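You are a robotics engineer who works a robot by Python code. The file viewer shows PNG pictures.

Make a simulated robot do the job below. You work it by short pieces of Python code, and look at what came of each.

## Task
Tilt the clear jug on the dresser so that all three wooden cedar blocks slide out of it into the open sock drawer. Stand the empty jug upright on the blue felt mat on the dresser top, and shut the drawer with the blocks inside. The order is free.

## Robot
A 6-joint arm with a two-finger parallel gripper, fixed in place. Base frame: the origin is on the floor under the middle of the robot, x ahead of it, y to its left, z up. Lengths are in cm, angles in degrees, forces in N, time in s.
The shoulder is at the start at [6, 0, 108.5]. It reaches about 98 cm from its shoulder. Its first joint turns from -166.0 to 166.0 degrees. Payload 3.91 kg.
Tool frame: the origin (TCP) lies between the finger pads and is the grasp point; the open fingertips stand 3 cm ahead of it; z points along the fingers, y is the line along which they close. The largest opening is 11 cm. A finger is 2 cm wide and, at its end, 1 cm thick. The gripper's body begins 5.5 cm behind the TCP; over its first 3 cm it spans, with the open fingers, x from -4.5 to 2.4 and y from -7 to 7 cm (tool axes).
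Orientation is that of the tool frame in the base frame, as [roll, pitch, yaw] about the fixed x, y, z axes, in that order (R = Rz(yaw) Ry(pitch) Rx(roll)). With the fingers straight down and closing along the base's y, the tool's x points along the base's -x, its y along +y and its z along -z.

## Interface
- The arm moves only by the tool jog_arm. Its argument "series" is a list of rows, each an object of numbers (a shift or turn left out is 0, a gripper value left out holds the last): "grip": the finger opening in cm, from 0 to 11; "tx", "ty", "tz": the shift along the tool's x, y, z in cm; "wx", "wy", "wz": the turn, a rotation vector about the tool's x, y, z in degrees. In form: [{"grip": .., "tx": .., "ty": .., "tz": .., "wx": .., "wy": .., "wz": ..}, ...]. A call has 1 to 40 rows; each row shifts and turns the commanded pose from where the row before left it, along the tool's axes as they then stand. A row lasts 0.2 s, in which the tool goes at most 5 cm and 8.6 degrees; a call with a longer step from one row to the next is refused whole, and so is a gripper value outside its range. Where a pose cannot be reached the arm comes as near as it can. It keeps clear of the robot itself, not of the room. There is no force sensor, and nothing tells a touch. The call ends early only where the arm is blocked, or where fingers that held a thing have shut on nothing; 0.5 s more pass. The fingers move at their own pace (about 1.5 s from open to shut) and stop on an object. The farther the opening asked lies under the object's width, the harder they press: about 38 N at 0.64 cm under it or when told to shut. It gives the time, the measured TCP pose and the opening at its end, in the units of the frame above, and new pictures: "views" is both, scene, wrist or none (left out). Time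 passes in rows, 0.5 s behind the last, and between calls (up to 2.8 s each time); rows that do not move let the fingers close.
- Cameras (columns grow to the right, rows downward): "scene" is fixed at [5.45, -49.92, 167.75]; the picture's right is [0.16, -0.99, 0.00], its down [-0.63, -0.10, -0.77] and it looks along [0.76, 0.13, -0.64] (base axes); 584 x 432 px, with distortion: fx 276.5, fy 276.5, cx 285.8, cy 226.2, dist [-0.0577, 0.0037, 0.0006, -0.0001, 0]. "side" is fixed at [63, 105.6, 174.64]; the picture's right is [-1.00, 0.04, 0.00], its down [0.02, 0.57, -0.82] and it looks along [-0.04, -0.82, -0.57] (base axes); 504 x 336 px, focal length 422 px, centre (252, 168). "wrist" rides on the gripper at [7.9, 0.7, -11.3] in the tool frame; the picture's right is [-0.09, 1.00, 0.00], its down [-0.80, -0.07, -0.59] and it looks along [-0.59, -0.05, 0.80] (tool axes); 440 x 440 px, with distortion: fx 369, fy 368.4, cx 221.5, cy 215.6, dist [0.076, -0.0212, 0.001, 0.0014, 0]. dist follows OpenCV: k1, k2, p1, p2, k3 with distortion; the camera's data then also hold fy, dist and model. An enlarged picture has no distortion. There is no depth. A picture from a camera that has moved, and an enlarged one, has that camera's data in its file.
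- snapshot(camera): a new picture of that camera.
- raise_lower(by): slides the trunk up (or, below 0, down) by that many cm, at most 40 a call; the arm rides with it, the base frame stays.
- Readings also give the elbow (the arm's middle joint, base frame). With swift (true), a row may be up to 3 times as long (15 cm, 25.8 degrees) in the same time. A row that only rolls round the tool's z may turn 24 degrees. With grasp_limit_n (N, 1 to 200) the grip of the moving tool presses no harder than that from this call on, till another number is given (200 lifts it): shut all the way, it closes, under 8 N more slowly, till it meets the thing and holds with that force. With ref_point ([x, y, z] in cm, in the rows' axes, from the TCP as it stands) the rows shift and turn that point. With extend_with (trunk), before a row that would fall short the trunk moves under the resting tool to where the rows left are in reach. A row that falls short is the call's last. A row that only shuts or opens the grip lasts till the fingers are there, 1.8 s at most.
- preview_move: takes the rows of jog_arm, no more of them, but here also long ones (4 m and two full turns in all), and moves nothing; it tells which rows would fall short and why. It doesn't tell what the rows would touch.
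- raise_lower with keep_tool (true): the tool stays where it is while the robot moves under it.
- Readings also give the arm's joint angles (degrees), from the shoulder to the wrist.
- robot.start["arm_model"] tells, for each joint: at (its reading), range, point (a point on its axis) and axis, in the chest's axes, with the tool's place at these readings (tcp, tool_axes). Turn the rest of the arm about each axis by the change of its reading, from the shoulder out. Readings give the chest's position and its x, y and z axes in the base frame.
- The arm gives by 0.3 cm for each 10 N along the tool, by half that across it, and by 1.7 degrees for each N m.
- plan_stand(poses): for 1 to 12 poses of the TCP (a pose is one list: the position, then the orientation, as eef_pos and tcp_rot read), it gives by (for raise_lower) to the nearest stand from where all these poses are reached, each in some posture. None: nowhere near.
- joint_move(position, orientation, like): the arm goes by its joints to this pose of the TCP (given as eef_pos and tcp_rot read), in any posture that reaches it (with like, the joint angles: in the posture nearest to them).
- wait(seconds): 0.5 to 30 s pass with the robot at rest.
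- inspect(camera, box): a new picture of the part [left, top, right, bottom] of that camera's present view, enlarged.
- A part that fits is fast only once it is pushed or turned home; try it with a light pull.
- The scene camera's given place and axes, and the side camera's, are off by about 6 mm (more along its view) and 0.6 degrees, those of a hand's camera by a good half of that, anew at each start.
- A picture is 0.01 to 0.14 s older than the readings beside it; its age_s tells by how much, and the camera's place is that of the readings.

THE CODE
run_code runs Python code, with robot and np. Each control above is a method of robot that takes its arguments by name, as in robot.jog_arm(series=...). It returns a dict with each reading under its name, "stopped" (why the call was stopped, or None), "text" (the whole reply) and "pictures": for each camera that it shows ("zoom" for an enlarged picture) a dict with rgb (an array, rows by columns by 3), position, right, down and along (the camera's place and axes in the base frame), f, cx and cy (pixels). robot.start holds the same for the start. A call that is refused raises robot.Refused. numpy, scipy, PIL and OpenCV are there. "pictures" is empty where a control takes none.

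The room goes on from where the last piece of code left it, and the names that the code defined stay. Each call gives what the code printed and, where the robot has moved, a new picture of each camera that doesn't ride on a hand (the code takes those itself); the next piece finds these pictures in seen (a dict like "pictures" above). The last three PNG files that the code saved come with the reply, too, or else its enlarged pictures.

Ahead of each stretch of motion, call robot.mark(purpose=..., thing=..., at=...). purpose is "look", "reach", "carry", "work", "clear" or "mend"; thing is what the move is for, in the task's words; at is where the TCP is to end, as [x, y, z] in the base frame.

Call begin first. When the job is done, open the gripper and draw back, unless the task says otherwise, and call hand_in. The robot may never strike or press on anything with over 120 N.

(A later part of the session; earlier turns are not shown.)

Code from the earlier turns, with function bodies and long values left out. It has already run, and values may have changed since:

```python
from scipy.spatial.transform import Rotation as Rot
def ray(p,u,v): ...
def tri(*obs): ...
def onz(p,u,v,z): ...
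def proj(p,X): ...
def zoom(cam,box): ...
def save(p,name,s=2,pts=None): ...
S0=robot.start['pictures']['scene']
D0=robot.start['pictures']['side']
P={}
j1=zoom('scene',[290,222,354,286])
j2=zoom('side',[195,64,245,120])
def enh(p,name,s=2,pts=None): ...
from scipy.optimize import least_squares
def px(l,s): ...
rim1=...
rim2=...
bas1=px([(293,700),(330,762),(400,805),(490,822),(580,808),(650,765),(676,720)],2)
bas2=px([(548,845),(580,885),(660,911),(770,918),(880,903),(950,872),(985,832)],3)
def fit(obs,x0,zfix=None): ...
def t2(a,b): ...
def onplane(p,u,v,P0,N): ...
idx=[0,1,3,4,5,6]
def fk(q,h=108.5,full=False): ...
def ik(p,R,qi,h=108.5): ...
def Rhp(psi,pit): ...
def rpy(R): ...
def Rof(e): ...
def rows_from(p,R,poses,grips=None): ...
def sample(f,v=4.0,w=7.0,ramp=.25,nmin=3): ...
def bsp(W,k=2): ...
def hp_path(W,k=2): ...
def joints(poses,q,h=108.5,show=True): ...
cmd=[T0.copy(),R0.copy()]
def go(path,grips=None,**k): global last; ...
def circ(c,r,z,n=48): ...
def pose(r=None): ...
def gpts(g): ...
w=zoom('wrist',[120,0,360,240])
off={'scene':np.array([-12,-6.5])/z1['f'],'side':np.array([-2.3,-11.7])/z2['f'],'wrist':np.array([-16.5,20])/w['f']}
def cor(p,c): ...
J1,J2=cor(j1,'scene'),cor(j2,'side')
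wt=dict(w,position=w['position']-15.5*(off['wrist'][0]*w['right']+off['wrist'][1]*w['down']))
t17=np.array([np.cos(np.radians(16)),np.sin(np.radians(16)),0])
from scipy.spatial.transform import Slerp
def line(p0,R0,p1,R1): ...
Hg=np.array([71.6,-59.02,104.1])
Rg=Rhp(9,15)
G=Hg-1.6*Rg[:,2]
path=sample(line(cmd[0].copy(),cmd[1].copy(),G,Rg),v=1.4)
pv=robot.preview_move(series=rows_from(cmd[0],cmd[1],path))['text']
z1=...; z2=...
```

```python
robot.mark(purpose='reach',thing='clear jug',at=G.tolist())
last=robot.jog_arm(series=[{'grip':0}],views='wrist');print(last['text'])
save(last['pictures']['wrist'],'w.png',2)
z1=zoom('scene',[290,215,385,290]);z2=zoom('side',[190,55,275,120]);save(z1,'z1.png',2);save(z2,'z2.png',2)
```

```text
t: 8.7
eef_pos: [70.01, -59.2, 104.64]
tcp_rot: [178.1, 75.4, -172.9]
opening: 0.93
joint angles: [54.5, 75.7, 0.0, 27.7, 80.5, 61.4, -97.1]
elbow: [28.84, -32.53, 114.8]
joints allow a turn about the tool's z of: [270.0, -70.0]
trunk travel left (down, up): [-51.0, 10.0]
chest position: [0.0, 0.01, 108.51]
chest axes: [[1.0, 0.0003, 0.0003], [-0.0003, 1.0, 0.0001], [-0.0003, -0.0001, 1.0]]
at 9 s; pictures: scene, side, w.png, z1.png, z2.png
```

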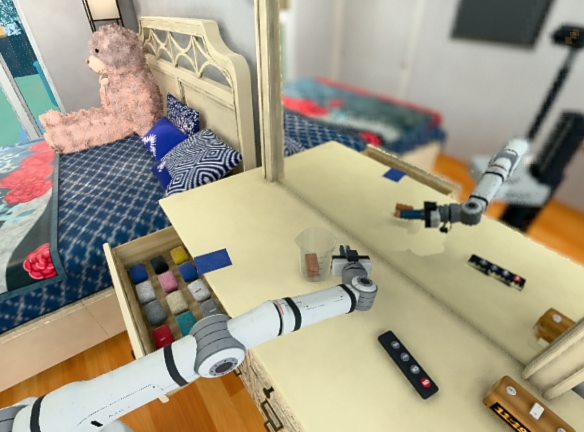

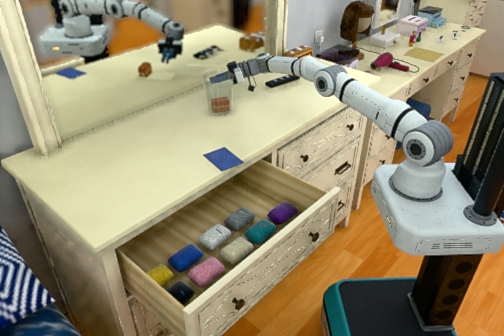

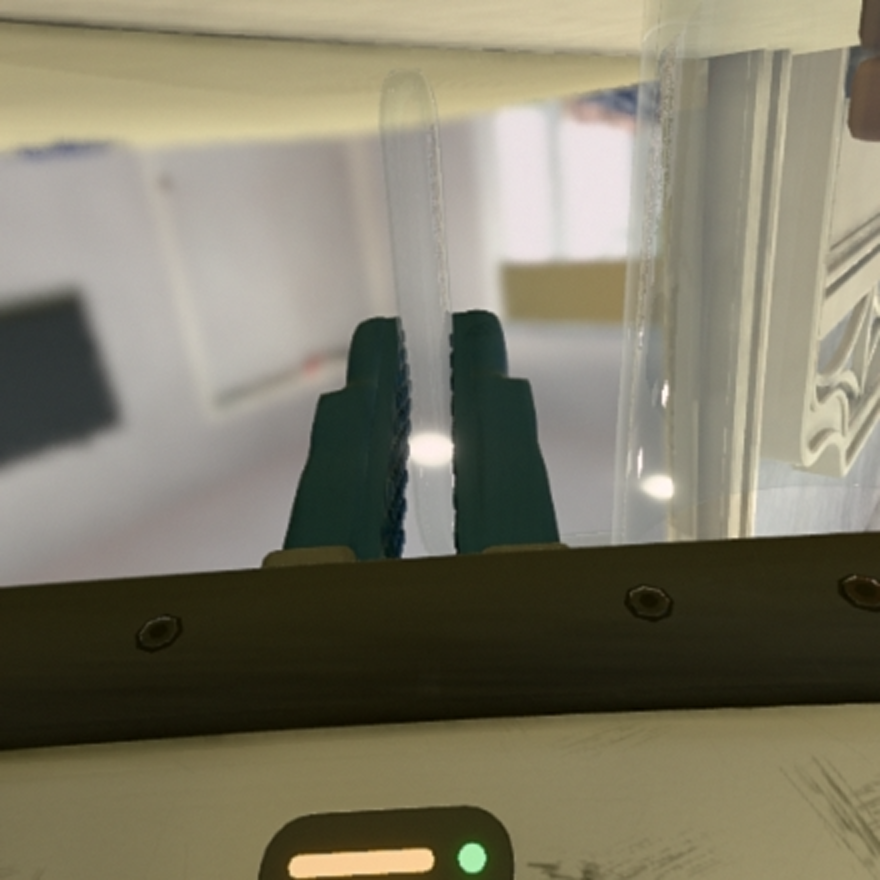

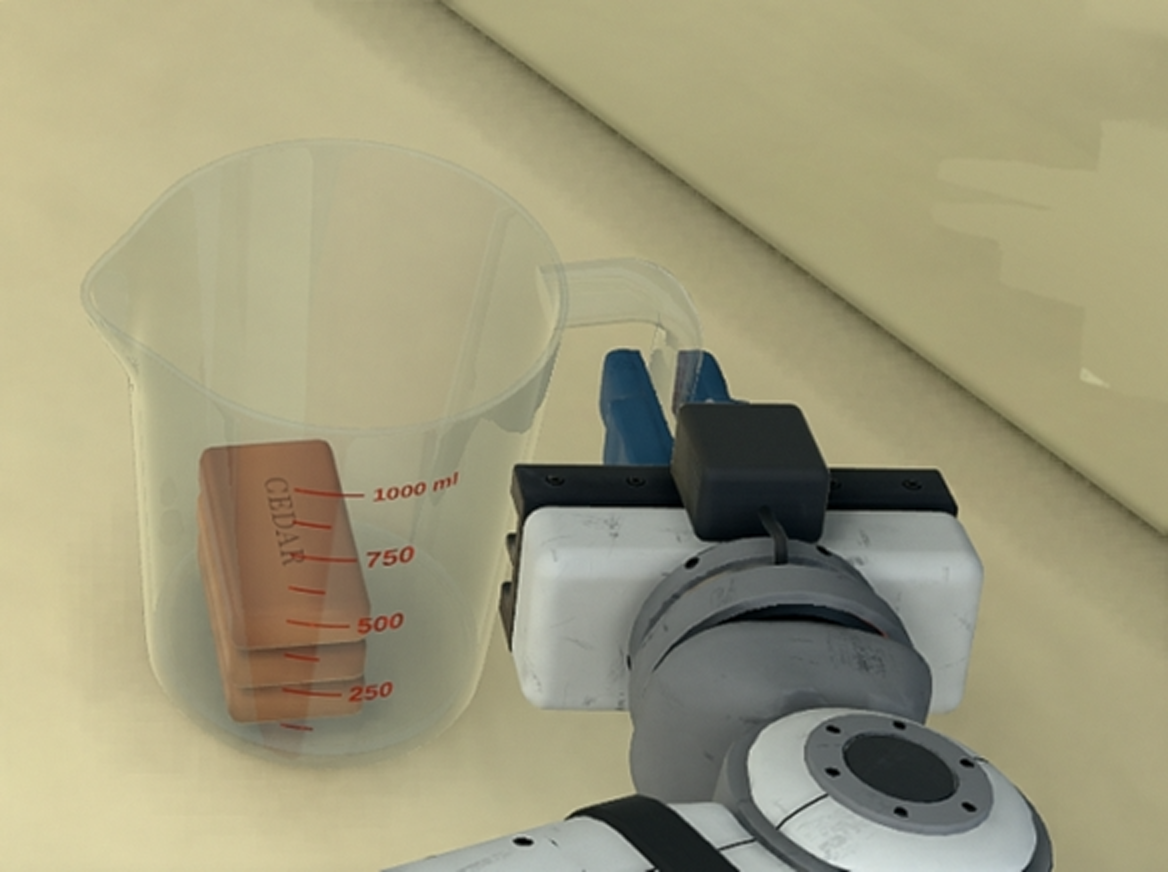

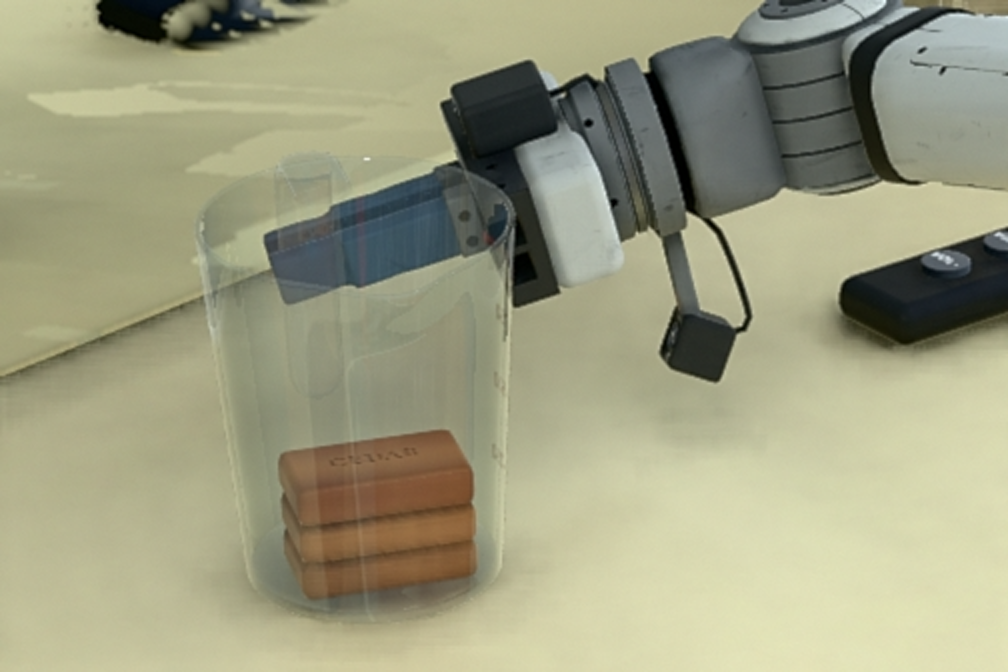

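```python
pathA=sample(hp_path([[*G,9,15],[G[0]-.3,G[1]+1.0,112,8,15],[67.5,-46,114,5,15],[65,-32,114,3,15]],2),v=3.2)
qA=joints(pathA,np.array(last['joint angles']))
print(robot.preview_move(series=rows_from(cmd[0],cmd[1],pathA))['text'])
q=qA
for h in (100,90,80,75,70.5):
    q,e=ik(*pathA[-1],q,h);print(h,q,e)
ang=np.radians(44.8);U=np.array([np.cos(ang),np.sin(ang),0]);N=np.array([np.sin(ang),-np.cos(ang),0]);Z=np.array([0,0,1.])
def un(u,n,z):return u*U+n*N+z*Z
def UN(p):p=np.array(p);return np.stack([p@U,p@N,p@Z],-1)
pathB=sample(hp_path([[65,-32,114,3,15],[60,-16,114,-22,15],[*un(38,37.4,108),-45,15]],2),v=3)
qB=joints(pathB,q,70.5)
Rp=Rhp(-45,15)
pp=[(un(38+14*a/130,37.4,108-8*a/130),Rot.from_rotvec(-np.radians(a)*N).as_matrix()@Rp) for a in range(0,141,20)]
joints(pp,qB,70.5)
for k,v in P.items():print(k,UN(v[0]))
```

```text
[ 70.05 -59.2  104.96] [ 54.44  75.33   0.    27.79  79.9   61.3  -96.97] 0.0 wrist [ 50.49 -62.27 110.26]
[ 69.99 -58.94 106.27] [ 54.34  73.1    0.    30.39  80.14  60.96 -97.32] 0.0 wrist [ 50.41 -61.95 111.57]
[ 69.82 -58.23 108.37] [ 54.09  68.95   0.    35.67  80.87  60.16 -98.49] 0.0 wrist [ 50.23 -61.11 113.67]
[ 69.48 -56.57 110.82] [  53.47   62.66    0.     44.65   82.69   58.58 -101.38] 0.0 wrist [ 49.86 -59.24 116.13]
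[ 68.99 -54.02 112.49] [  52.46   56.09    0.     55.17   85.66   56.53 -105.84] 0.0 wrist [ 49.34 -56.43 117.8 ]
[ 68.44 -51.05 113.16] [  51.2    50.48    0.     65.14   89.39   54.51 -111.02] 0.0 wrist [ 48.75 -53.2  118.47]
[ 67.88 -48.01 113.49] [  49.8    45.78    0.     73.69   93.2    52.79 -115.85] 0.0 wrist [ 48.17 -49.95 118.79]
[ 67.33 -44.97 113.7 ] [  48.29   41.65    0.     81.18   97.01   51.31 -120.3 ] 0.0 wrist [ 47.6  -46.7  119.01]
[ 66.78 -41.91 113.84] [  46.63   37.93    0.     87.89  100.9    50.   -124.49] 0.0 wrist [ 47.04 -43.47 119.15]
[ 66.23 -38.86 113.93] [  44.82   34.52    0.     94.01  104.91   48.81 -128.51] 0.0 wrist [ 46.47 -40.24 119.24]
[ 65.7  -35.91 113.98] [  42.9    31.47    0.     99.44  108.92   47.76 -132.26] 0.0 wrist [ 45.94 -37.14 119.29]
[ 65.31 -33.73 114.  ] [  41.37   29.34    0.    103.2   112.     47.03 -134.99] 0.0 wrist [ 45.54 -34.85 119.3 ]
[ 65.08 -32.43 114.  ] [  40.41   28.11    0.    105.35  113.9    46.62 -136.61] 0.0 wrist [ 45.3  -33.48 119.31]
[ 65. -32. 114.] [  40.08   27.72    0.    106.05  114.53   46.48 -137.14] 0.0 wrist [ 45.23 -33.03 119.31]
every row is in reach
100 [  40.08   21.24    0.    101.14  103.58   42.74 -121.8 ] 3.2821350621587806e-14
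90 [  40.08   16.47    0.     91.78   87.85   41.32 -100.74] 3.251324937171608e-14
80 [ 40.08  15.2    0.    78.05  71.68  44.03 -78.88] 1.7054494587737494e-14
75 [ 40.08  16.14   0.    68.99  64.28  47.09 -68.32] 2.2286596609302872e-14
70.5 [ 40.08  18.19   0.    58.87  58.13  50.98 -58.97] 2.2954210616747307e-14
[ 64.89 -31.65 114.  ] [ 39.7   17.39   0.    60.03  57.78  50.02 -58.74] 0.0 wrist [ 45.11 -32.5  119.31]
[ 64.56 -30.6  113.99] [ 38.52  15.12   0.    63.27  56.6   47.18 -57.84] 0.0 wrist [ 44.76 -30.88 119.29]
[ 64.   -28.86 113.94] [ 36.41  11.64   0.    68.1   54.09  42.53 -55.59] 0.0 wrist [ 44.21 -28.21 119.25]
[ 63.21 -26.43 113.82] [ 33.12   7.28   0.    73.9   49.04  36.19 -50.58] 0.0 wrist [ 43.5  -24.49 119.13]
[ 62.29 -23.67 113.6 ] [ 28.86   2.95   0.    79.46  39.85  29.42 -41.11] 0.0 wrist [ 42.78 -20.29 118.9 ]
[ 61.35 -20.93 113.29] [ 24.05  -0.73   0.    84.09  24.65  23.82 -25.39] 0.0 wrist [ 42.14 -16.14 118.59]
[ 60.39 -18.21 112.89] [18.7  -3.76  0.   87.93  1.6  20.85 -1.65] 0.0 wrist [ 41.57 -12.06 118.2 ]
[ 59.42 -15.5  112.42] [ 12.89  -6.14   0.    91.07 -24.44  22.08  25.26] 0.0 wrist [ 41.08  -8.04 117.73]
[ 58.43 -12.82 111.86] [  6.72  -7.84   0.    93.58 -44.56  27.21  46.43] 0.0 wrist [ 40.65  -4.1  117.18]
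[ 57.43 -10.15 111.23] [  0.39  -8.85   0.    95.52 -57.27  34.62  60.39] 0.0 wrist [ 40.29  -0.24 116.55]
[ 56.42  -7.51 110.53] [ -5.94  -9.18   0.    96.93 -65.05  43.03  69.71] 0.0 wrist [ 39.98   3.53 115.84]
[ 55.39  -4.9  109.75] [-12.07  -8.87   0.    97.85 -69.88  51.72  76.4 ] 0.0 wrist [ 39.72   7.2  115.07]
[ 54.49  -2.63 109.01] [-17.14  -8.13   0.    98.29 -72.56  59.22  81.  ] 0.0 wrist [ 39.52  10.33 114.33]
[ 53.84  -1.03 108.46] [-20.56  -7.36   0.    98.42 -73.84  64.42  83.84] 0.0 wrist [ 39.4   12.52 113.78]
[ 53.45  -0.08 108.12] [-22.52  -6.81   0.    98.42 -74.4   67.46  85.41] 0.0 wrist [ 39.34  13.81 113.43]
[ 53.32   0.24 108.  ] [-23.15  -6.62   0.    98.4  -74.56  68.45  85.91] 0.0 wrist [ 39.32  14.24 113.32]
[ 53.32   0.24 108.  ] [-23.15  -6.62   0.    98.4  -74.56  68.45  85.91] 0.0 wrist [ 39.32  14.24 113.32]
[ 54.85   1.76 106.77] [-25.25  -1.41   0.    95.42 -76.41  74.98  69.74] 0.0 wrist [ 42.14  17.04 111.79]
[ 56.37   3.27 105.54] [-26.91   3.68   0.    92.98 -79.32  80.61  53.94] 0.0 wrist [ 44.81  19.69 109.66]
[ 57.9    4.79 104.31] [-28.17   8.47   0.    91.22 -83.09  85.15  38.25] 0.0 wrist [ 47.19  22.06 107.03]
[ 59.43   6.31 103.08] [-29.11  12.77   0.    90.2  -87.51  88.46  22.53] 0.0 wrist [ 49.18  24.04 104.07]
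[ 60.96   7.83 101.85] [-29.76  16.48   0.    89.9  -92.35  90.46   6.65] 0.0 wrist [ 50.73  25.57 101.  ]
[ 62.49   9.34 100.62] [-30.2   19.52   0.    90.22 -97.32  91.1   -9.44] 0.0 wrist [51.82 26.66 98.03]
[64.02 10.86 99.38] [ -30.46   21.88    0.     90.94 -102.12   90.37  -25.83] 0.0 wrist [52.52 27.36 95.37]
matA [43.85 52.15 96.14]
matB [41.57 63.78 96.14]
matC [32.89 62.06 96.22]
matD [35.16 50.42 96.21]
frontFarOut [82.45 24.02 87.76]
frontFarIn [82.52 25.74 87.79]
frontFarIn3 [82.21 26.1  87.67]
frontNearOut [15.9  24.29 87.78]
frontNearIn [15.75 26.15 87.7 ]
topcorner [89.83 52.15 94.95]
knobFar [66.66 22.74 77.25]
knobNear [31.66 22.08 78.19]
white [47.89 50.59 73.7 ]
grey [35.43 51.77 73.77]
teal [35.24 41.49 73.84]
teal3 [35.18 41.61 73.97]
black [73.28 39.59 73.47]
black3 [72.96 39.88 73.5 ]
cedar [ 14.51  82.68 101.24]
spout [ 17.4   77.65 110.22]
htop [  9.86  91.45 109.34]
hend [ 9.61 91.97 99.09]
at 9 s; pictures: scene, side
```

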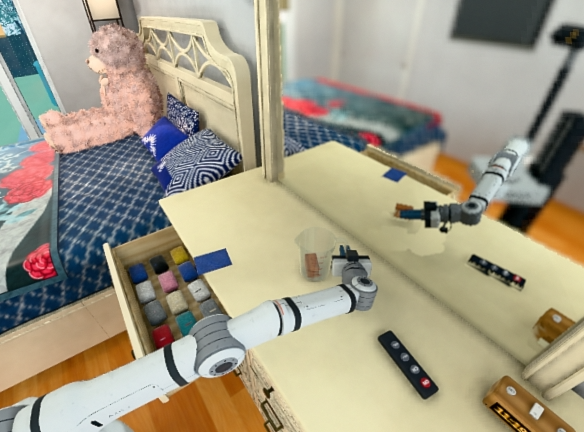

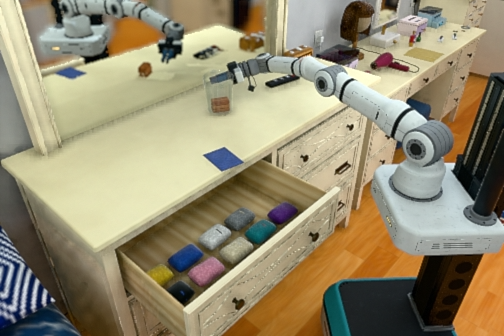

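```python
for q in [(1118,530),(1135,500),(1200,680),(1260,715)]:print('platform',onz(D0,q[0]/3,q[1]/3,92))
robot.mark(purpose='carry',thing='clear jug',at=pathA[-1][0].tolist())
r=go(pathA,views='wrist')
save(last['pictures']['wrist'],'w.png',2)
def around(cam,p,X,h):
    c=proj(p,X)[0];Hh,Ww=p['rgb'].shape[:2]
    return zoom(cam,[int(max(0,c[0]-h)),int(max(0,c[1]-h)),int(min(Ww,c[0]+h)),int(min(Hh,c[1]+h))])
X=cmd[0]+6*cmd[1][:,1]
z1=around('scene',S0,X,38);z2=around('side',D0,X,38);save(z1,'z1.png',2);save(z2,'z2.png',2)
```

```text
platform [17.79 -6.87 92.  ]
platform [ 14.19 -12.62  92.  ]
platform [16.76 17.64 92.  ]
platform [12.79 22.55 92.  ]
t: 11.9
eef_pos: [65.06, -31.81, 113.9]
tcp_rot: [-179.0, 74.9, -175.9]
opening: 0.9
joint angles: [40.0, 27.6, 0.0, 106.0, 114.3, 46.3, -137.2]
elbow: [22.88, -13.98, 142.35]
joints allow a turn about the tool's z of: [310.0, -30.0]
trunk travel left (down, up): [-51.0, 10.0]
chest position: [0.05, 0.02, 108.5]
chest axes: [[1.0, 0.0002, -0.0002], [-0.0002, 1.0, 0.0], [0.0002, 0.0, 1.0]] None
err [ 0.06  0.19 -0.1 ] [-0.27  0.08  0.13]
at 12 s; pictures: scene, side, w.png, z1.png, z2.png
```

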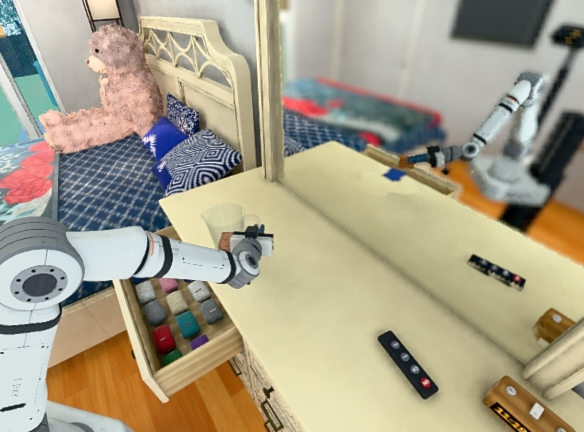

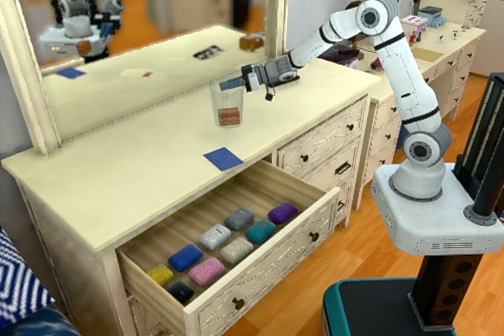

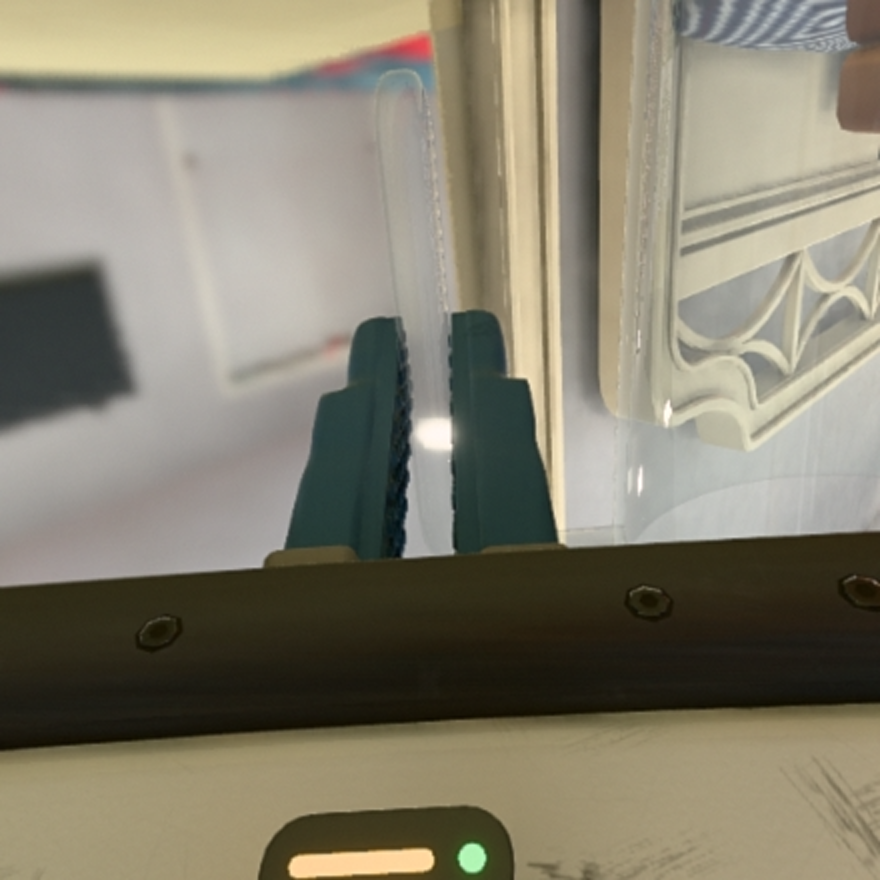

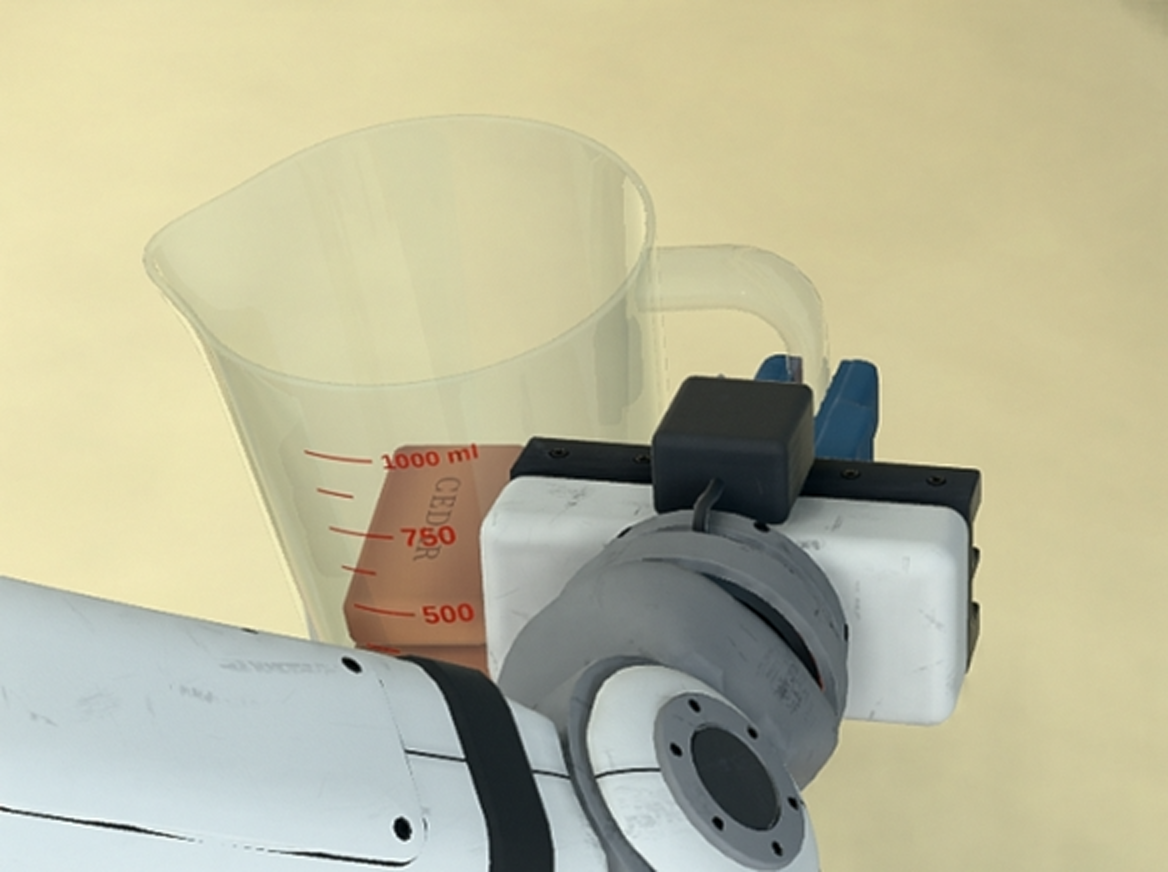

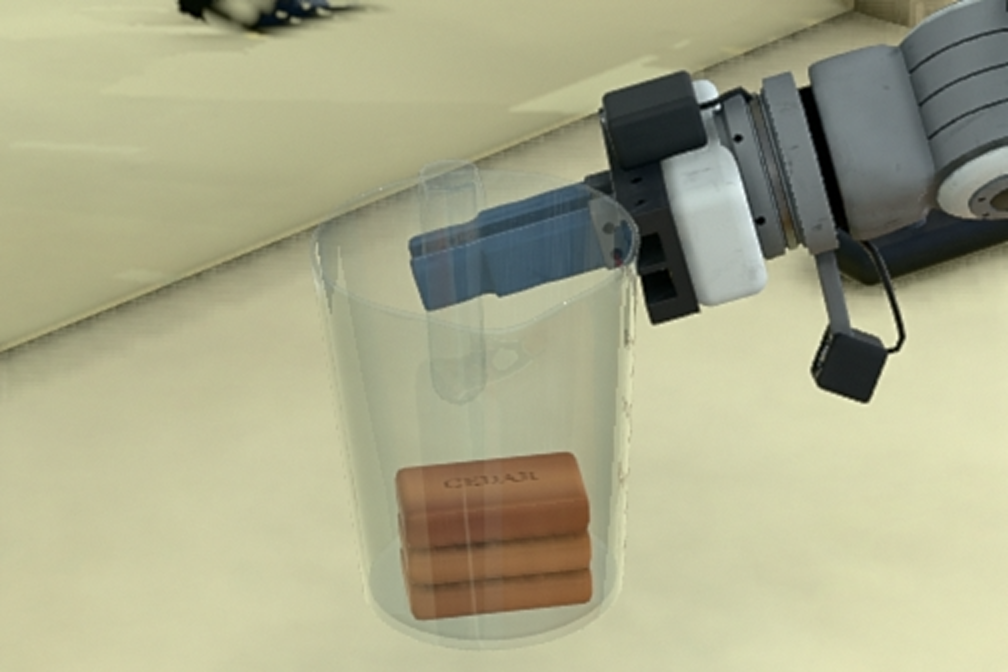

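```python
def fitjug(rims,bases,spouts,x0):
    def r(x):
        R=Rot.from_rotvec([x[3],x[4],0]).as_matrix()@Rot.from_rotvec([0,0,x[5]]).as_matrix();B=x[:3];a=R[:,2];o=[]
        for obs,h,rad in((rims,14.4,5.93),(bases,0,5.03)):
            for p,l in obs:
                for u,v in l:o.append(np.linalg.norm(onplane(p,u,v,B+h*a,a)-B-h*a)-rad)
        for p,(u,v) in spouts:
            oo,d=ray(p,u,v);o+=list(np.cross(B+R@[7.1,0,14.35]-oo,d))
        return o
    s=least_squares(r,x0);x=s.x
    print('fit',x[:3],np.degrees(x[3:]),np.abs(s.fun).max())
    return x[:3],Rot.from_rotvec([x[3],x[4],0]).as_matrix()@Rot.from_rotvec([0,0,x[5]]).as_matrix()
Z1,Z2=cor(z1,'scene'),cor(z2,'side')
B,RJ=fitjug([(Z1,px([(470,114),(560,124),(625,160),(657,220),(635,285),(560,342),(450,378),(350,387),(380,124)],2)),(Z2,px([(313,250),(340,205),(385,184),(560,178),(615,203),(639,240),(610,285),(345,295)],2))],
 [(Z2,px([(368,600),(395,628),(440,645),(490,649),(550,640),(600,615),(619,585)],2))],[(Z1,(143/2,258/2)),(Z2,(492/2,333/2))],[66,-22,105,0,0,1.65])
Bt=cmd[1].T@(B-cmd[0]);RJt=cmd[1].T@RJ;print(Bt,RJt)
print(proj(Z1,gpts(.9))*2,proj(Z2,gpts(.9))*2)
robot.mark(purpose='carry',thing='clear jug',at=cmd[0].tolist())
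last=robot.raise_lower(by=-38,keep_tool=True);print(last['text'],last['stopped'])
```

```text
fit [ 65.41 -23.13 104.38] [-3.23  0.8  96.78] 0.21367310929337346
[9.06 8.84 3.34] [[ 0.07  0.24 -0.97]
 [ 1.   -0.07  0.06]
 [-0.05 -0.97 -0.24]]
[[826.64 360.89]
 [863.65 363.39]
 [793.41 358.65]
 [756.55 356.17]
 [827.54 428.37]
 [864.18 430.91]
 [794.63 426.09]
 [758.13 423.56]
 [972.31 475.51]
 [515.02 443.34]
 [971.01 635.87]
 [524.47 602.46]] [[412.34 252.15]
 [411.44 241.75]
 [413.16 261.61]
 [414.09 272.23]
 [427.53 296.72]
 [426.55 286.16]
 [428.42 306.33]
 [429.42 317.12]
 [600.4  113.61]
 [623.19 226.95]
 [629.76 211.23]
 [654.01 328.78]]
t: 17.9
eef_pos: [65.1, -31.8, 113.89]
tcp_rot: [179.9, 75.3, -177.3]
opening: 0.9
joint angles: [39.9, 17.9, 0.0, 59.6, 58.4, 50.1, -59.3]
elbow: [18.3, -10.27, 107.47]
trunk travel left (down, up): [-13.0, 48.0]
chest position: [0.04, 0.02, 70.7]
chest axes: [[1.0, 0.0001, -0.0003], [-0.0001, 1.0, 0.0001], [0.0003, -0.0001, 1.0]] None
at 18 s; pictures: scene, side
```

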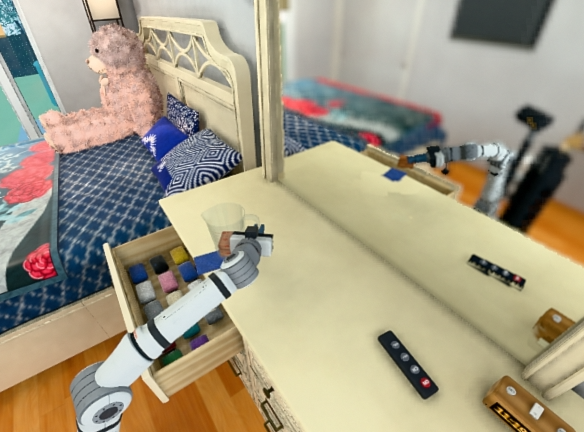

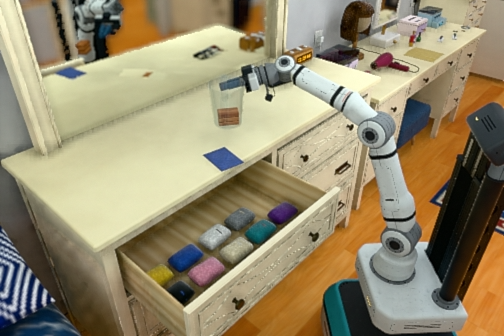

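```python
hT=70.7
def jugpose(u,n,z,phi,al):
    R=Rot.from_euler('ZY',[phi,al],degrees=True).as_matrix();B=un(u,n,z)-R@[7.1,0,14.35]
    Rt=R@RJt.T;return B-Rt@Bt,Rt
def jugpar(p,Rt):
    R=Rt@RJt;L=p+Rt@Bt+R@[7.1,0,14.35];return np.r_[UN(L),Rot.from_matrix(R).as_euler('ZYX',degrees=True)]
JP=np.array(circ([0,0],5.03,0,24)+circ([0,0],5.5,7.2,24)+circ([0,0],5.95,14.4,24)+[[7.1,0,14.35],[-9.9,0,13.6],[-9.9,0,2.7]])
def boxp(x,y,z):return [[a,b,c] for a in np.linspace(*x,3) for b in np.linspace(*y,3) for c in np.linspace(*z,4)]
GP=np.array(boxp((-2.4,2.4),(-5.6,5.6),(-11,-5.5))+boxp((-4.8,-2),(-2,2),(-10,-6))+boxp((6.8,10.2),(-1.8,3),(-15,-10.9))+boxp((-1,1),(-1.8,1.8),(-5,3))+sum([circ([0,0],4.5,z,12) for z in(-12,-15,-18)],[])+sum([circ([0,0],6.5,z,12) for z in(-18,-20.5,-25)],[]))
OB={'top':([-70,51.8,92.5],[90,110,95.9]),'body':([-68,53.5,0],[88,110,93]),'front':([15.7,24,68],[82.5,26.1,87.8]),'sideN':([16.5,26,69],[18.5,55,87]),'sideF':([80,26,69],[82,55,87]),'socks':([18,26,69],[80,55,74])}
def dist(Q,ob):
    lo,hi=map(np.array,ob);return np.linalg.norm(np.maximum(0,np.maximum(lo-Q,Q-hi)),axis=1).min()
def check(path,q,h,jug=True,obs=None):
    obs=obs or OB
    for p,R in path:
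        q,e=ik(p,R,q,h);pts=fk(q,h,True)[2]
        arm=np.array([pts[a]+(pts[b]-pts[a])*s for a,b in((1,3),(3,5)) for s in np.linspace(0,1,15)])
        out=[]
        for nm,Q,m in ([('jug',p+(Bt+JP@RJt.T)@R.T,0)] if jug else [])+[('hand',p+GP@R.T,0),('arm',arm,6)]:
            d={k:dist(UN(Q),o)-m for k,o in obs.items()};k=min(d,key=d.get);out.append(f'{nm}:{k} {d[k]:.1f}')
        print(np.round(jugpar(p,R)[:5] if jug else UN(p),1),np.round(q[idx]),round(e,1),*out)
    return q
def sampleq(f,q,h,v=4.0,w=7.0,jr=13,ramp=(.2,.2)):
    s=np.linspace(0,1,81);ps=[f(x) for x in s];qs=[]
    for p,R in ps:q,e=ik(p,R,q,h);qs.append(q)
    d=[max(np.linalg.norm(b[0]-a[0])/(v(x) if callable(v) else v),np.degrees(Rot.from_matrix(a[1].T@b[1]).magnitude())/(w(x) if callable(w) else w),np.abs(qb-qa).max()/jr)+1e-9 for x,a,b,qa,qb in zip(s,ps,ps[1:],qs,qs[1:])]
    c=np.r_[0,np.cumsum(d)];n=int(np.ceil(c[-1]/(1-sum(ramp)/2)))
    tt=np.linspace(0,1,1001);vel=np.minimum(1,np.minimum(tt/ramp[0],(1-tt)/ramp[1]));pos=np.cumsum(vel);pos/=pos[-1]
    return [f(np.interp(np.interp((i+1)/n,tt,pos)*c[-1],c,s)) for i in range(n)]
def from_here(f):
    p0,R0_=f(0);dp=cmd[0]-p0;dr=Rot.from_matrix(cmd[1]@R0_.T).as_rotvec()
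    def g(s):
        p,R=f(s);k=max(0,1-2*s);return p+k*dp,Rot.from_rotvec(k*dr).as_matrix()@R
    return g
cmd[0]=np.array([65.07,-31.85,113.92])
s0=jugpar(*cmd);print(s0)
b=bsp([s0[:5],[47,51,118,68,3],[52,39,116,44.8,3],[52,39,104,44.8,30]],2)
qn=np.array(last['joint angles'])
pathB=sampleq(from_here(lambda s:jugpose(*b(s))),qn,hT,v=3.2,w=5.5)
qB=check(pathB,qn,hT)
b2=bsp([[52,39,104,44.8,30],[51.5,39,87,44.8,68],[50,39,82,44.8,95],[49,39,81.5,44.8,122]],2)
pathC=sampleq(lambda s:jugpose(*b2(s)),qB,hT,v=3,w=lambda s:5.5-3.5*min(1,s/.6),ramp=(.1,.1))
print();check(pathC,qB,hT)
print(len(pathB),len(pathC),robot.preview_move(series=rows_from(cmd[0],cmd[1],pathB+pathC[2::3]))['text'])
```

```text
[ 35.35  56.43 118.24  96.82   3.11   1.18]
[ 35.6  56.3 118.2  96.2   3.1] [ 40.  17.  61.  58.  50. -59.] 0.0 jug:top 8.1 hand:top 11.0 arm:front 9.8
[ 36.3  56.  118.2  94.5   3.1] [ 39.  15.  63.  57.  47. -58.] 0.0 jug:top 8.1 hand:top 11.0 arm:front 10.3
[ 37.4  55.4 118.2  91.6   3.2] [ 37.  13.  67.  54.  42. -56.] 0.0 jug:top 8.0 hand:top 10.9 arm:front 11.2
[ 39.   54.6 118.1  87.6   3.2] [ 34.   9.  72.  50.  36. -51.] 0.0 jug:top 8.0 hand:top 10.8 arm:front 12.4
[ 40.9  53.5 118.   82.6   3.3] [ 30.   5.  78.  40.  29. -41.] 0.0 jug:top 7.9 hand:top 10.7 arm:front 13.7
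[ 42.3  52.6 117.9  78.9   3.3] [ 26.   2.  81.  28.  24. -29.] 0.0 jug:top 7.8 hand:top 10.7 arm:front 14.6
[ 43.3  51.9 117.8  76.2   3.3] [ 24.   0.  83.  16.  22. -16.] 0.0 jug:top 7.7 hand:top 11.1 arm:front 15.2
[ 44.1  51.3 117.8  74.    3.3] [21. -1. 85.  4. 21. -4.] 0.0 jug:top 7.7 hand:top 11.5 arm:front 15.6
[ 44.8  50.8 117.7  72.    3.3] [19. -3. 86. -9. 21.  9.] 0.0 jug:top 7.6 hand:top 12.1 arm:front 16.0
[ 45.5  50.2 117.7  69.9   3.3] [ 16.  -4.  88. -21.  22.  21.] 0.0 jug:top 7.6 hand:top 12.8 arm:front 16.3
[ 46.3  49.5 117.6  67.6   3.2] [ 13.  -5.  89. -33.  24.  34.] 0.0 jug:top 7.5 hand:top 13.7 arm:front 16.6
[ 47.2  48.5 117.5  64.9   3.2] [  9.  -6.  90. -45.  28.  46.] 0.0 jug:top 7.4 hand:top 15.0 arm:front 16.9
[ 48.3  47.1 117.3  61.1   3.1] [  4.  -7.  92. -56.  34.  58.] 0.0 jug:top 7.3 hand:top 15.4 arm:front 16.9
[ 49.4  45.3 117.   57.1   3. ] [ -2.  -8.  94. -64.  43.  67.] 0.0 jug:top 7.1 hand:top 15.2 arm:front 16.9
[ 50.2  43.4 116.5  53.4   3.5] [ -9.  -9.  95. -69.  52.  73.] 0.0 jug:top 7.1 hand:top 15.4 arm:front 16.9
[ 50.9  41.6 115.   49.8   6.2] [-15.  -9.  96. -73.  61.  76.] 0.0 jug:top 7.2 hand:top 15.9 arm:front 16.9
[ 51.5  40.3 112.7  47.3  10.8] [-19.  -9.  97. -75.  68.  75.] 0.0 jug:top 7.3 hand:front 15.1 arm:front 16.9
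[ 51.8  39.6 110.4  45.9  15.9] [-21.  -8.  99. -77.  72.  73.] 0.0 jug:top 7.5 hand:front 14.0 arm:front 16.9
[ 51.9  39.2 108.1  45.2  20.9] [-23.  -7.  99. -78.  75.  71.] 0.0 jug:top 7.6 hand:front 13.1 arm:front 16.9
[ 52.   39.1 106.3  44.9  24.9] [-23.  -7. 100. -79.  77.  69.] 0.0 jug:top 7.7 hand:front 12.4 arm:front 16.9
[ 52.   39.  105.   44.8  27.7] [-23.  -6. 101. -80.  77.  67.] 0.0 jug:top 7.8 hand:front 11.9 arm:front 16.9
[ 52.   39.  104.3  44.8  29.4] [-24.  -6. 101. -80.  78.  66.] 0.0 jug:top 7.8 hand:front 11.7 arm:front 16.9
[ 52.   39.  104.   44.8  30. ] [-24.  -6. 101. -80.  78.  66.] 0.0 jug:top 7.8 hand:front 11.6 arm:front 16.9

[ 52.   39.  103.6  44.8  30.8] [-24.  -6. 101. -80.  78.  65.] 0.0 jug:top 7.8 hand:front 11.5 arm:front 16.9
[ 52.   39.  102.6  44.8  33.1] [-24.  -5. 101. -81.  78.  64.] 0.0 jug:top 7.8 hand:front 11.1 arm:front 16.9
[ 51.9  39.  101.   44.8  36.8] [-24.  -5. 102. -82.  79.  62.] 0.0 jug:top 7.8 hand:front 10.6 arm:front 16.7
[51.8 39.  98.9 44.8 41.7] [-25.  -4. 103. -83.  80.  59.] 0.0 jug:top 7.6 hand:front 9.9 arm:front 16.0
[51.7 39.  96.7 44.8 46.7] [-25.  -3. 103. -84.  81.  56.] 0.0 jug:top 7.4 hand:front 9.3 arm:front 15.0
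[51.7 39.  94.8 44.8 51.4] [-25.  -1. 104. -85.  82.  53.] 0.0 jug:top 7.3 hand:front 8.8 arm:front 13.9
[51.6 39.  93.  44.8 55.9] [-26.   0. 104. -86.  83.  51.] 0.0 jug:top 7.3 hand:front 8.3 arm:front 12.9
[51.5 39.  91.3 44.8 60.1] [-26.   2. 104. -87.  84.  48.] 0.0 jug:top 7.0 hand:front 7.9 arm:front 11.9
[51.4 39.  89.8 44.8 64.2] [-27.   3. 104. -88.  85.  46.] 0.0 jug:top 6.9 hand:front 7.5 arm:front 11.0
[51.3 39.  88.4 44.8 68. ] [-27.   4. 104. -89.  86.  43.] 0.0 jug:top 6.9 hand:front 7.2 arm:front 10.1
[51.2 39.  87.2 44.8 71.6] [-27.   6. 103. -90.  86.  41.] 0.0 jug:top 6.8 hand:front 7.0 arm:front 9.3
[51.  39.  86.1 44.8 74.9] [-27.   7. 103. -90.  87.  39.] 0.0 jug:top 6.9 hand:front 6.8 arm:front 8.6
[50.9 39.  85.3 44.8 78. ] [-28.   8. 103. -91.  87.  36.] 0.0 jug:top 6.9 hand:front 6.4 arm:front 8.0
[50.8 39.  84.6 44.8 80.8] [-28.   9. 102. -91.  88.  34.] 0.0 jug:top 6.9 hand:front 6.1 arm:front 7.6
[50.6 39.  84.2 44.8 83.4] [-28.  10. 102. -92.  88.  32.] 0.0 jug:top 7.0 hand:front 5.9 arm:front 7.3
[50.5 39.  83.8 44.8 85.7] [-28.  11. 101. -93.  89.  30.] 0.0 jug:top 7.0 hand:front 5.7 arm:front 7.0
[50.4 39.  83.5 44.8 87.8] [-28.  11. 101. -93.  89.  28.] 0.0 jug:top 7.1 hand:front 5.6 arm:front 6.8
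[50.3 39.  83.3 44.8 89.7] [-29.  12. 100. -93.  89.  26.] 0.0 jug:top 7.1 hand:front 5.6 arm:front 6.7
[  50.2   39.    83.1 -135.2   88.3] [-29.  13. 100. -94.  89.  25.] 0.0 jug:top 7.1 hand:front 5.5 arm:front 6.5
[  50.1   39.    82.9 -135.2   86.3] [-29.  13.  99. -94.  90.  23.] 0.0 jug:top 7.1 hand:front 5.5 arm:front 6.3
[  50.1   39.    82.7 -135.2   84.3] [-29.  14.  99. -95.  90.  21.] 0.0 jug:top 7.2 hand:front 5.4 arm:front 6.1
[  50.    39.    82.5 -135.2   82.3] [-29.  15.  98. -95.  90.  19.] 0.0 jug:front 7.2 hand:front 5.2 arm:front 5.9
[  49.9   39.    82.4 -135.2   80.3] [-29.  15.  97. -96.  90.  17.] 0.0 jug:front 7.1 hand:front 5.1 arm:front 5.8
[  49.8   39.    82.3 -135.2   78.3] [-29.  16.  97. -96.  90.  15.] 0.0 jug:front 7.1 hand:front 4.8 arm:front 5.6
[  49.7   39.    82.2 -135.2   76.3] [-30.  17.  96. -96.  90.  14.] 0.0 jug:front 7.1 hand:front 4.6 arm:front 5.4
[  49.6   39.    82.  -135.2   74.3] [-30.  17.  96. -97.  90.  12.] 0.0 jug:front 7.0 hand:front 4.4 arm:front 5.2
[  49.6   39.    81.9 -135.2   72.3] [-30.  18.  95. -97.  91.  10.] 0.0 jug:front 7.0 hand:front 4.2 arm:front 5.0
[  49.5   39.    81.9 -135.2   70.3] [-30.  19.  94. -98.  91.   8.] 0.0 jug:front 7.0 hand:front 4.0 arm:front 4.8
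[  49.4   39.    81.8 -135.2   68.3] [-30.  19.  94. -98.  91.   6.] 0.0 jug:front 7.0 hand:front 3.8 arm:front 4.6
[  49.3   39.    81.7 -135.2   66.3] [-30.  20.  93. -99.  91.   4.] 0.0 jug:front 7.0 hand:front 3.6 arm:front 4.4
[  49.2   39.    81.7 -135.2   64.3] [-30.  21.  93. -99.  91.   2.] 0.0 jug:front 7.0 hand:front 3.5 arm:front 4.2
[  49.2   39.    81.6 -135.2   62.4] [ -30.   21.   92. -100.   91.    1.] 0.0 jug:front 7.0 hand:front 3.3 arm:front 4.0
[  49.1   39.    81.6 -135.2   60.5] [ -31.   22.   92. -100.   91.   -1.] 0.0 jug:front 6.9 hand:front 3.2 arm:front 3.7
[  49.    39.    81.5 -135.2   59.1] [ -31.   22.   91. -100.   91.   -2.] 0.0 jug:front 6.9 hand:front 3.0 arm:front 3.6
[  49.    39.    81.5 -135.2   58.3] [ -31.   23.   91. -100.   91.   -3.] 0.0 jug:front 6.9 hand:front 3.0 arm:front 3.5
[  49.    39.    81.5 -135.2   58. ] [ -31.   23.   91. -100.   91.   -3.] 0.0 jug:front 6.9 hand:front 2.9 arm:front 3.5
23 36 every row is in reach
at 18 s; pictures: scene, side
```

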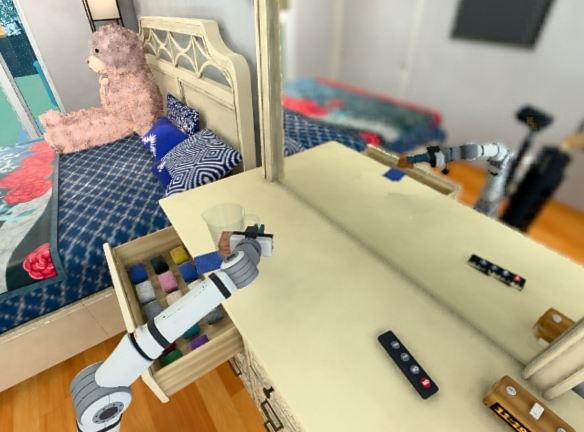

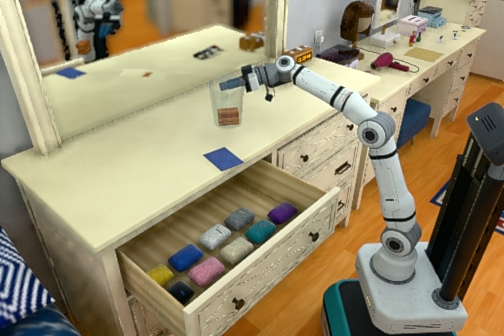

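```python
robot.mark(purpose='carry',thing='clear jug',at=pathB[-1][0].tolist())
r=go(pathB,views='wrist')
def look(h=45,X=None,ov=True):
    X=cmd[0]+6*cmd[1][:,1] if X is None else X
    global z1,z2,Z1,Z2
    z1=around('scene',S0,X,h);z2=around('side',D0,X,h*1.5);Z1,Z2=cor(z1,'scene'),cor(z2,'side')
    p,R=pose();M=p+(Bt+JP[list(range(24))+list(range(48,75))]@RJt.T)@R.T if ov else None
    save(Z1,'z1.png',2,M);save(Z2,'z2.png',2,M)
save(last['pictures']['wrist'],'w.png',1);look()
```

```text
t: 23.0
eef_pos: [51.41, -1.63, 107.38]
tcp_rot: [-112.1, 61.0, -164.6]
opening: 0.9
joint angles: [-23.7, -5.6, 0.0, 100.8, -80.3, 78.2, 65.9]
elbow: [5.9, -0.09, 111.09]
joints allow a turn about the tool's z of: [100.0, -230.0]
trunk travel left (down, up): [-13.0, 48.0]
chest position: [0.03, 0.02, 70.71]
chest axes: [[1.0, 0.0001, -0.0002], [-0.0001, 1.0, 0.0], [0.0002, 0.0, 1.0]] None
err [ 0.12  0.07 -0.26] [-0.06 -0.13 -0.23]
at 23 s; pictures: scene, side, w.png, z1.png, z2.png
```

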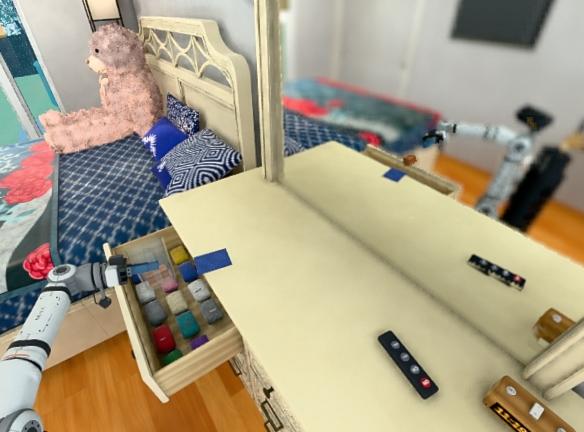

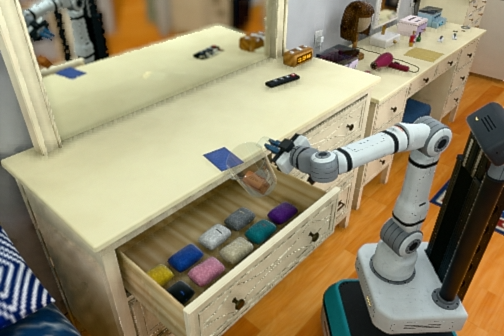

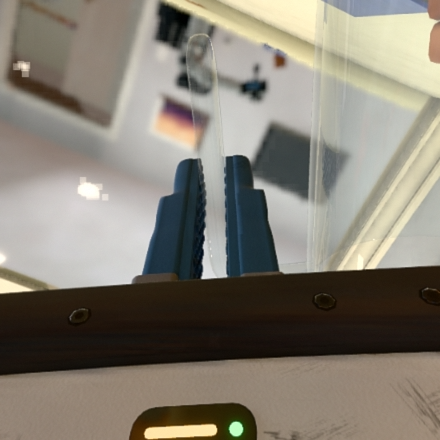

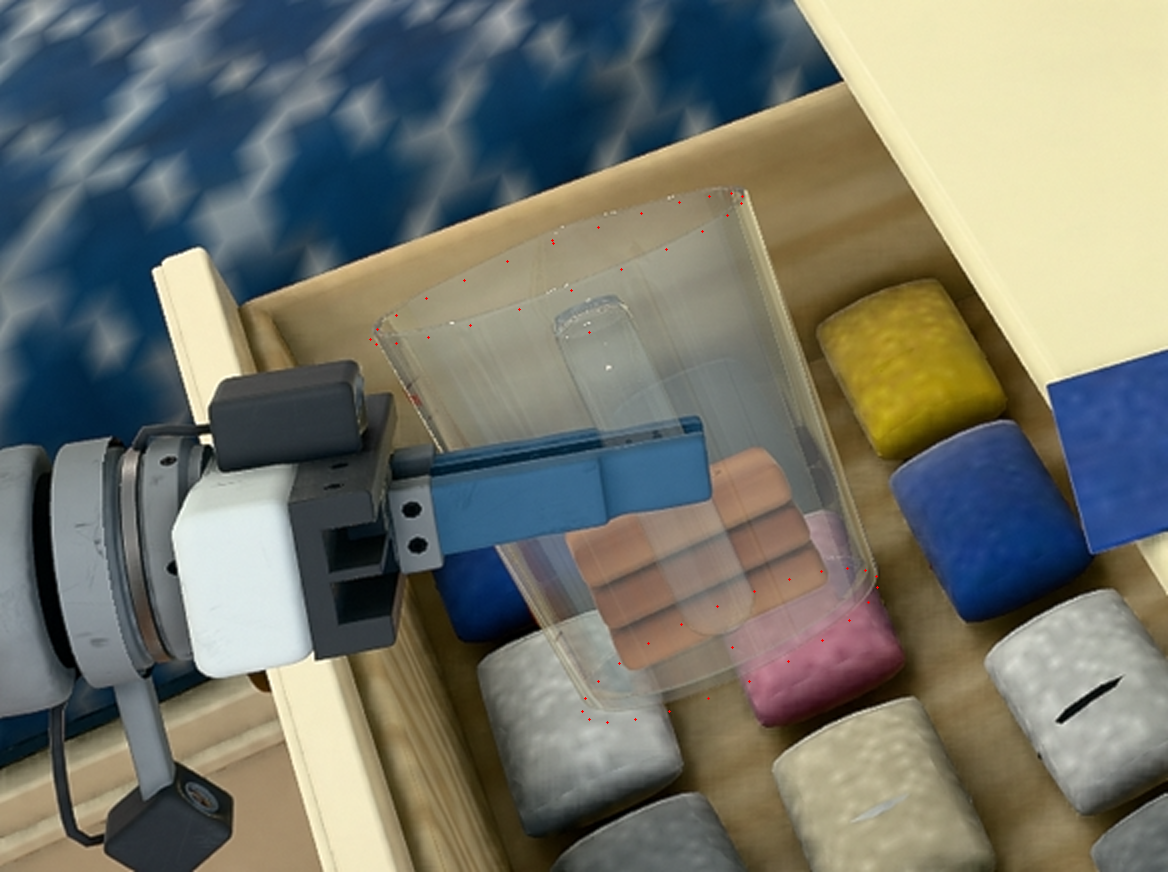

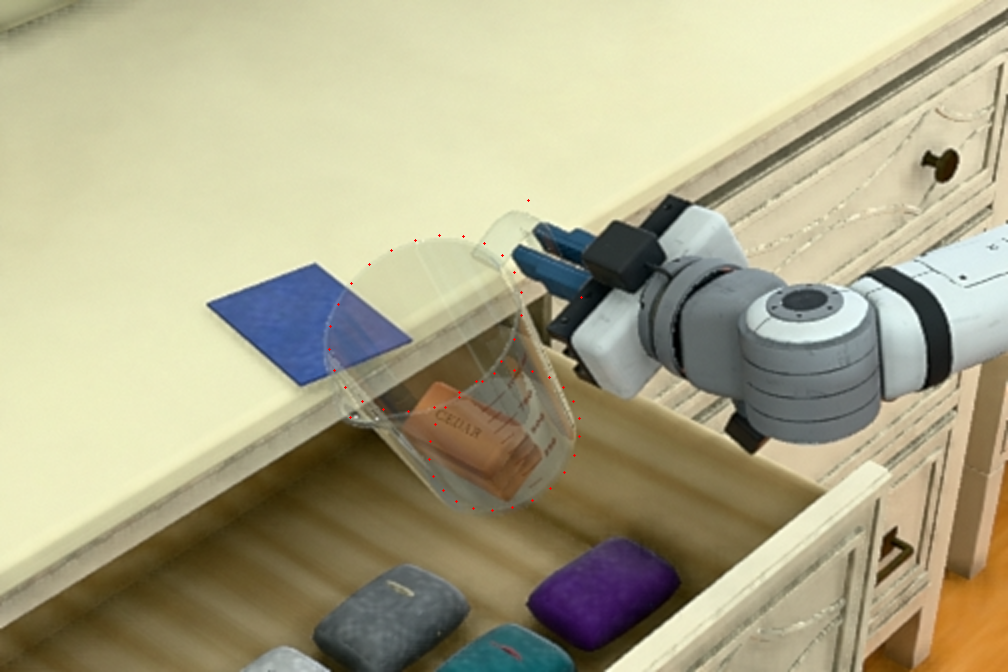

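```python
b2=bsp([[52,39,104,44.8,30],[51.5,39.3,87,44.8,68],[50,39.5,82.3,44.8,95],[49,39.5,82,44.8,122]],2)
pathC=sampleq(lambda s:jugpose(*b2(s)),qB,hT,v=3,w=lambda s:5.5-3.3*min(1,s/.6),ramp=(.1,.1))
robot.mark(purpose='work',thing='clear jug',at=pathC[-1][0].tolist())
r=go(pathC,views='wrist')
look(55,un(52,40,82),False)
```

```text
t: 30.1
eef_pos: [64.78, 10.53, 98.51]
tcp_rot: [-78.8, -26.9, -151.0]
opening: 0.9
joint angles: [-30.0, 23.1, 0.0, 89.8, -100.7, 90.2, -4.1]
elbow: [22.66, 9.64, 106.37]
joints allow a turn about the tool's z of: [170.0, -160.0]
trunk travel left (down, up): [-13.0, 48.0]
chest position: [0.04, 0.03, 70.71]
chest axes: [[1.0, 0.0, -0.0002], [0.0, 1.0, -0.0001], [0.0002, 0.0001, 1.0]] None
err [ 0.35 -0.11 -0.16] [-0.06 -0.17 -0.21]
at 30 s; pictures: scene, side, z1.png, z2.png
```

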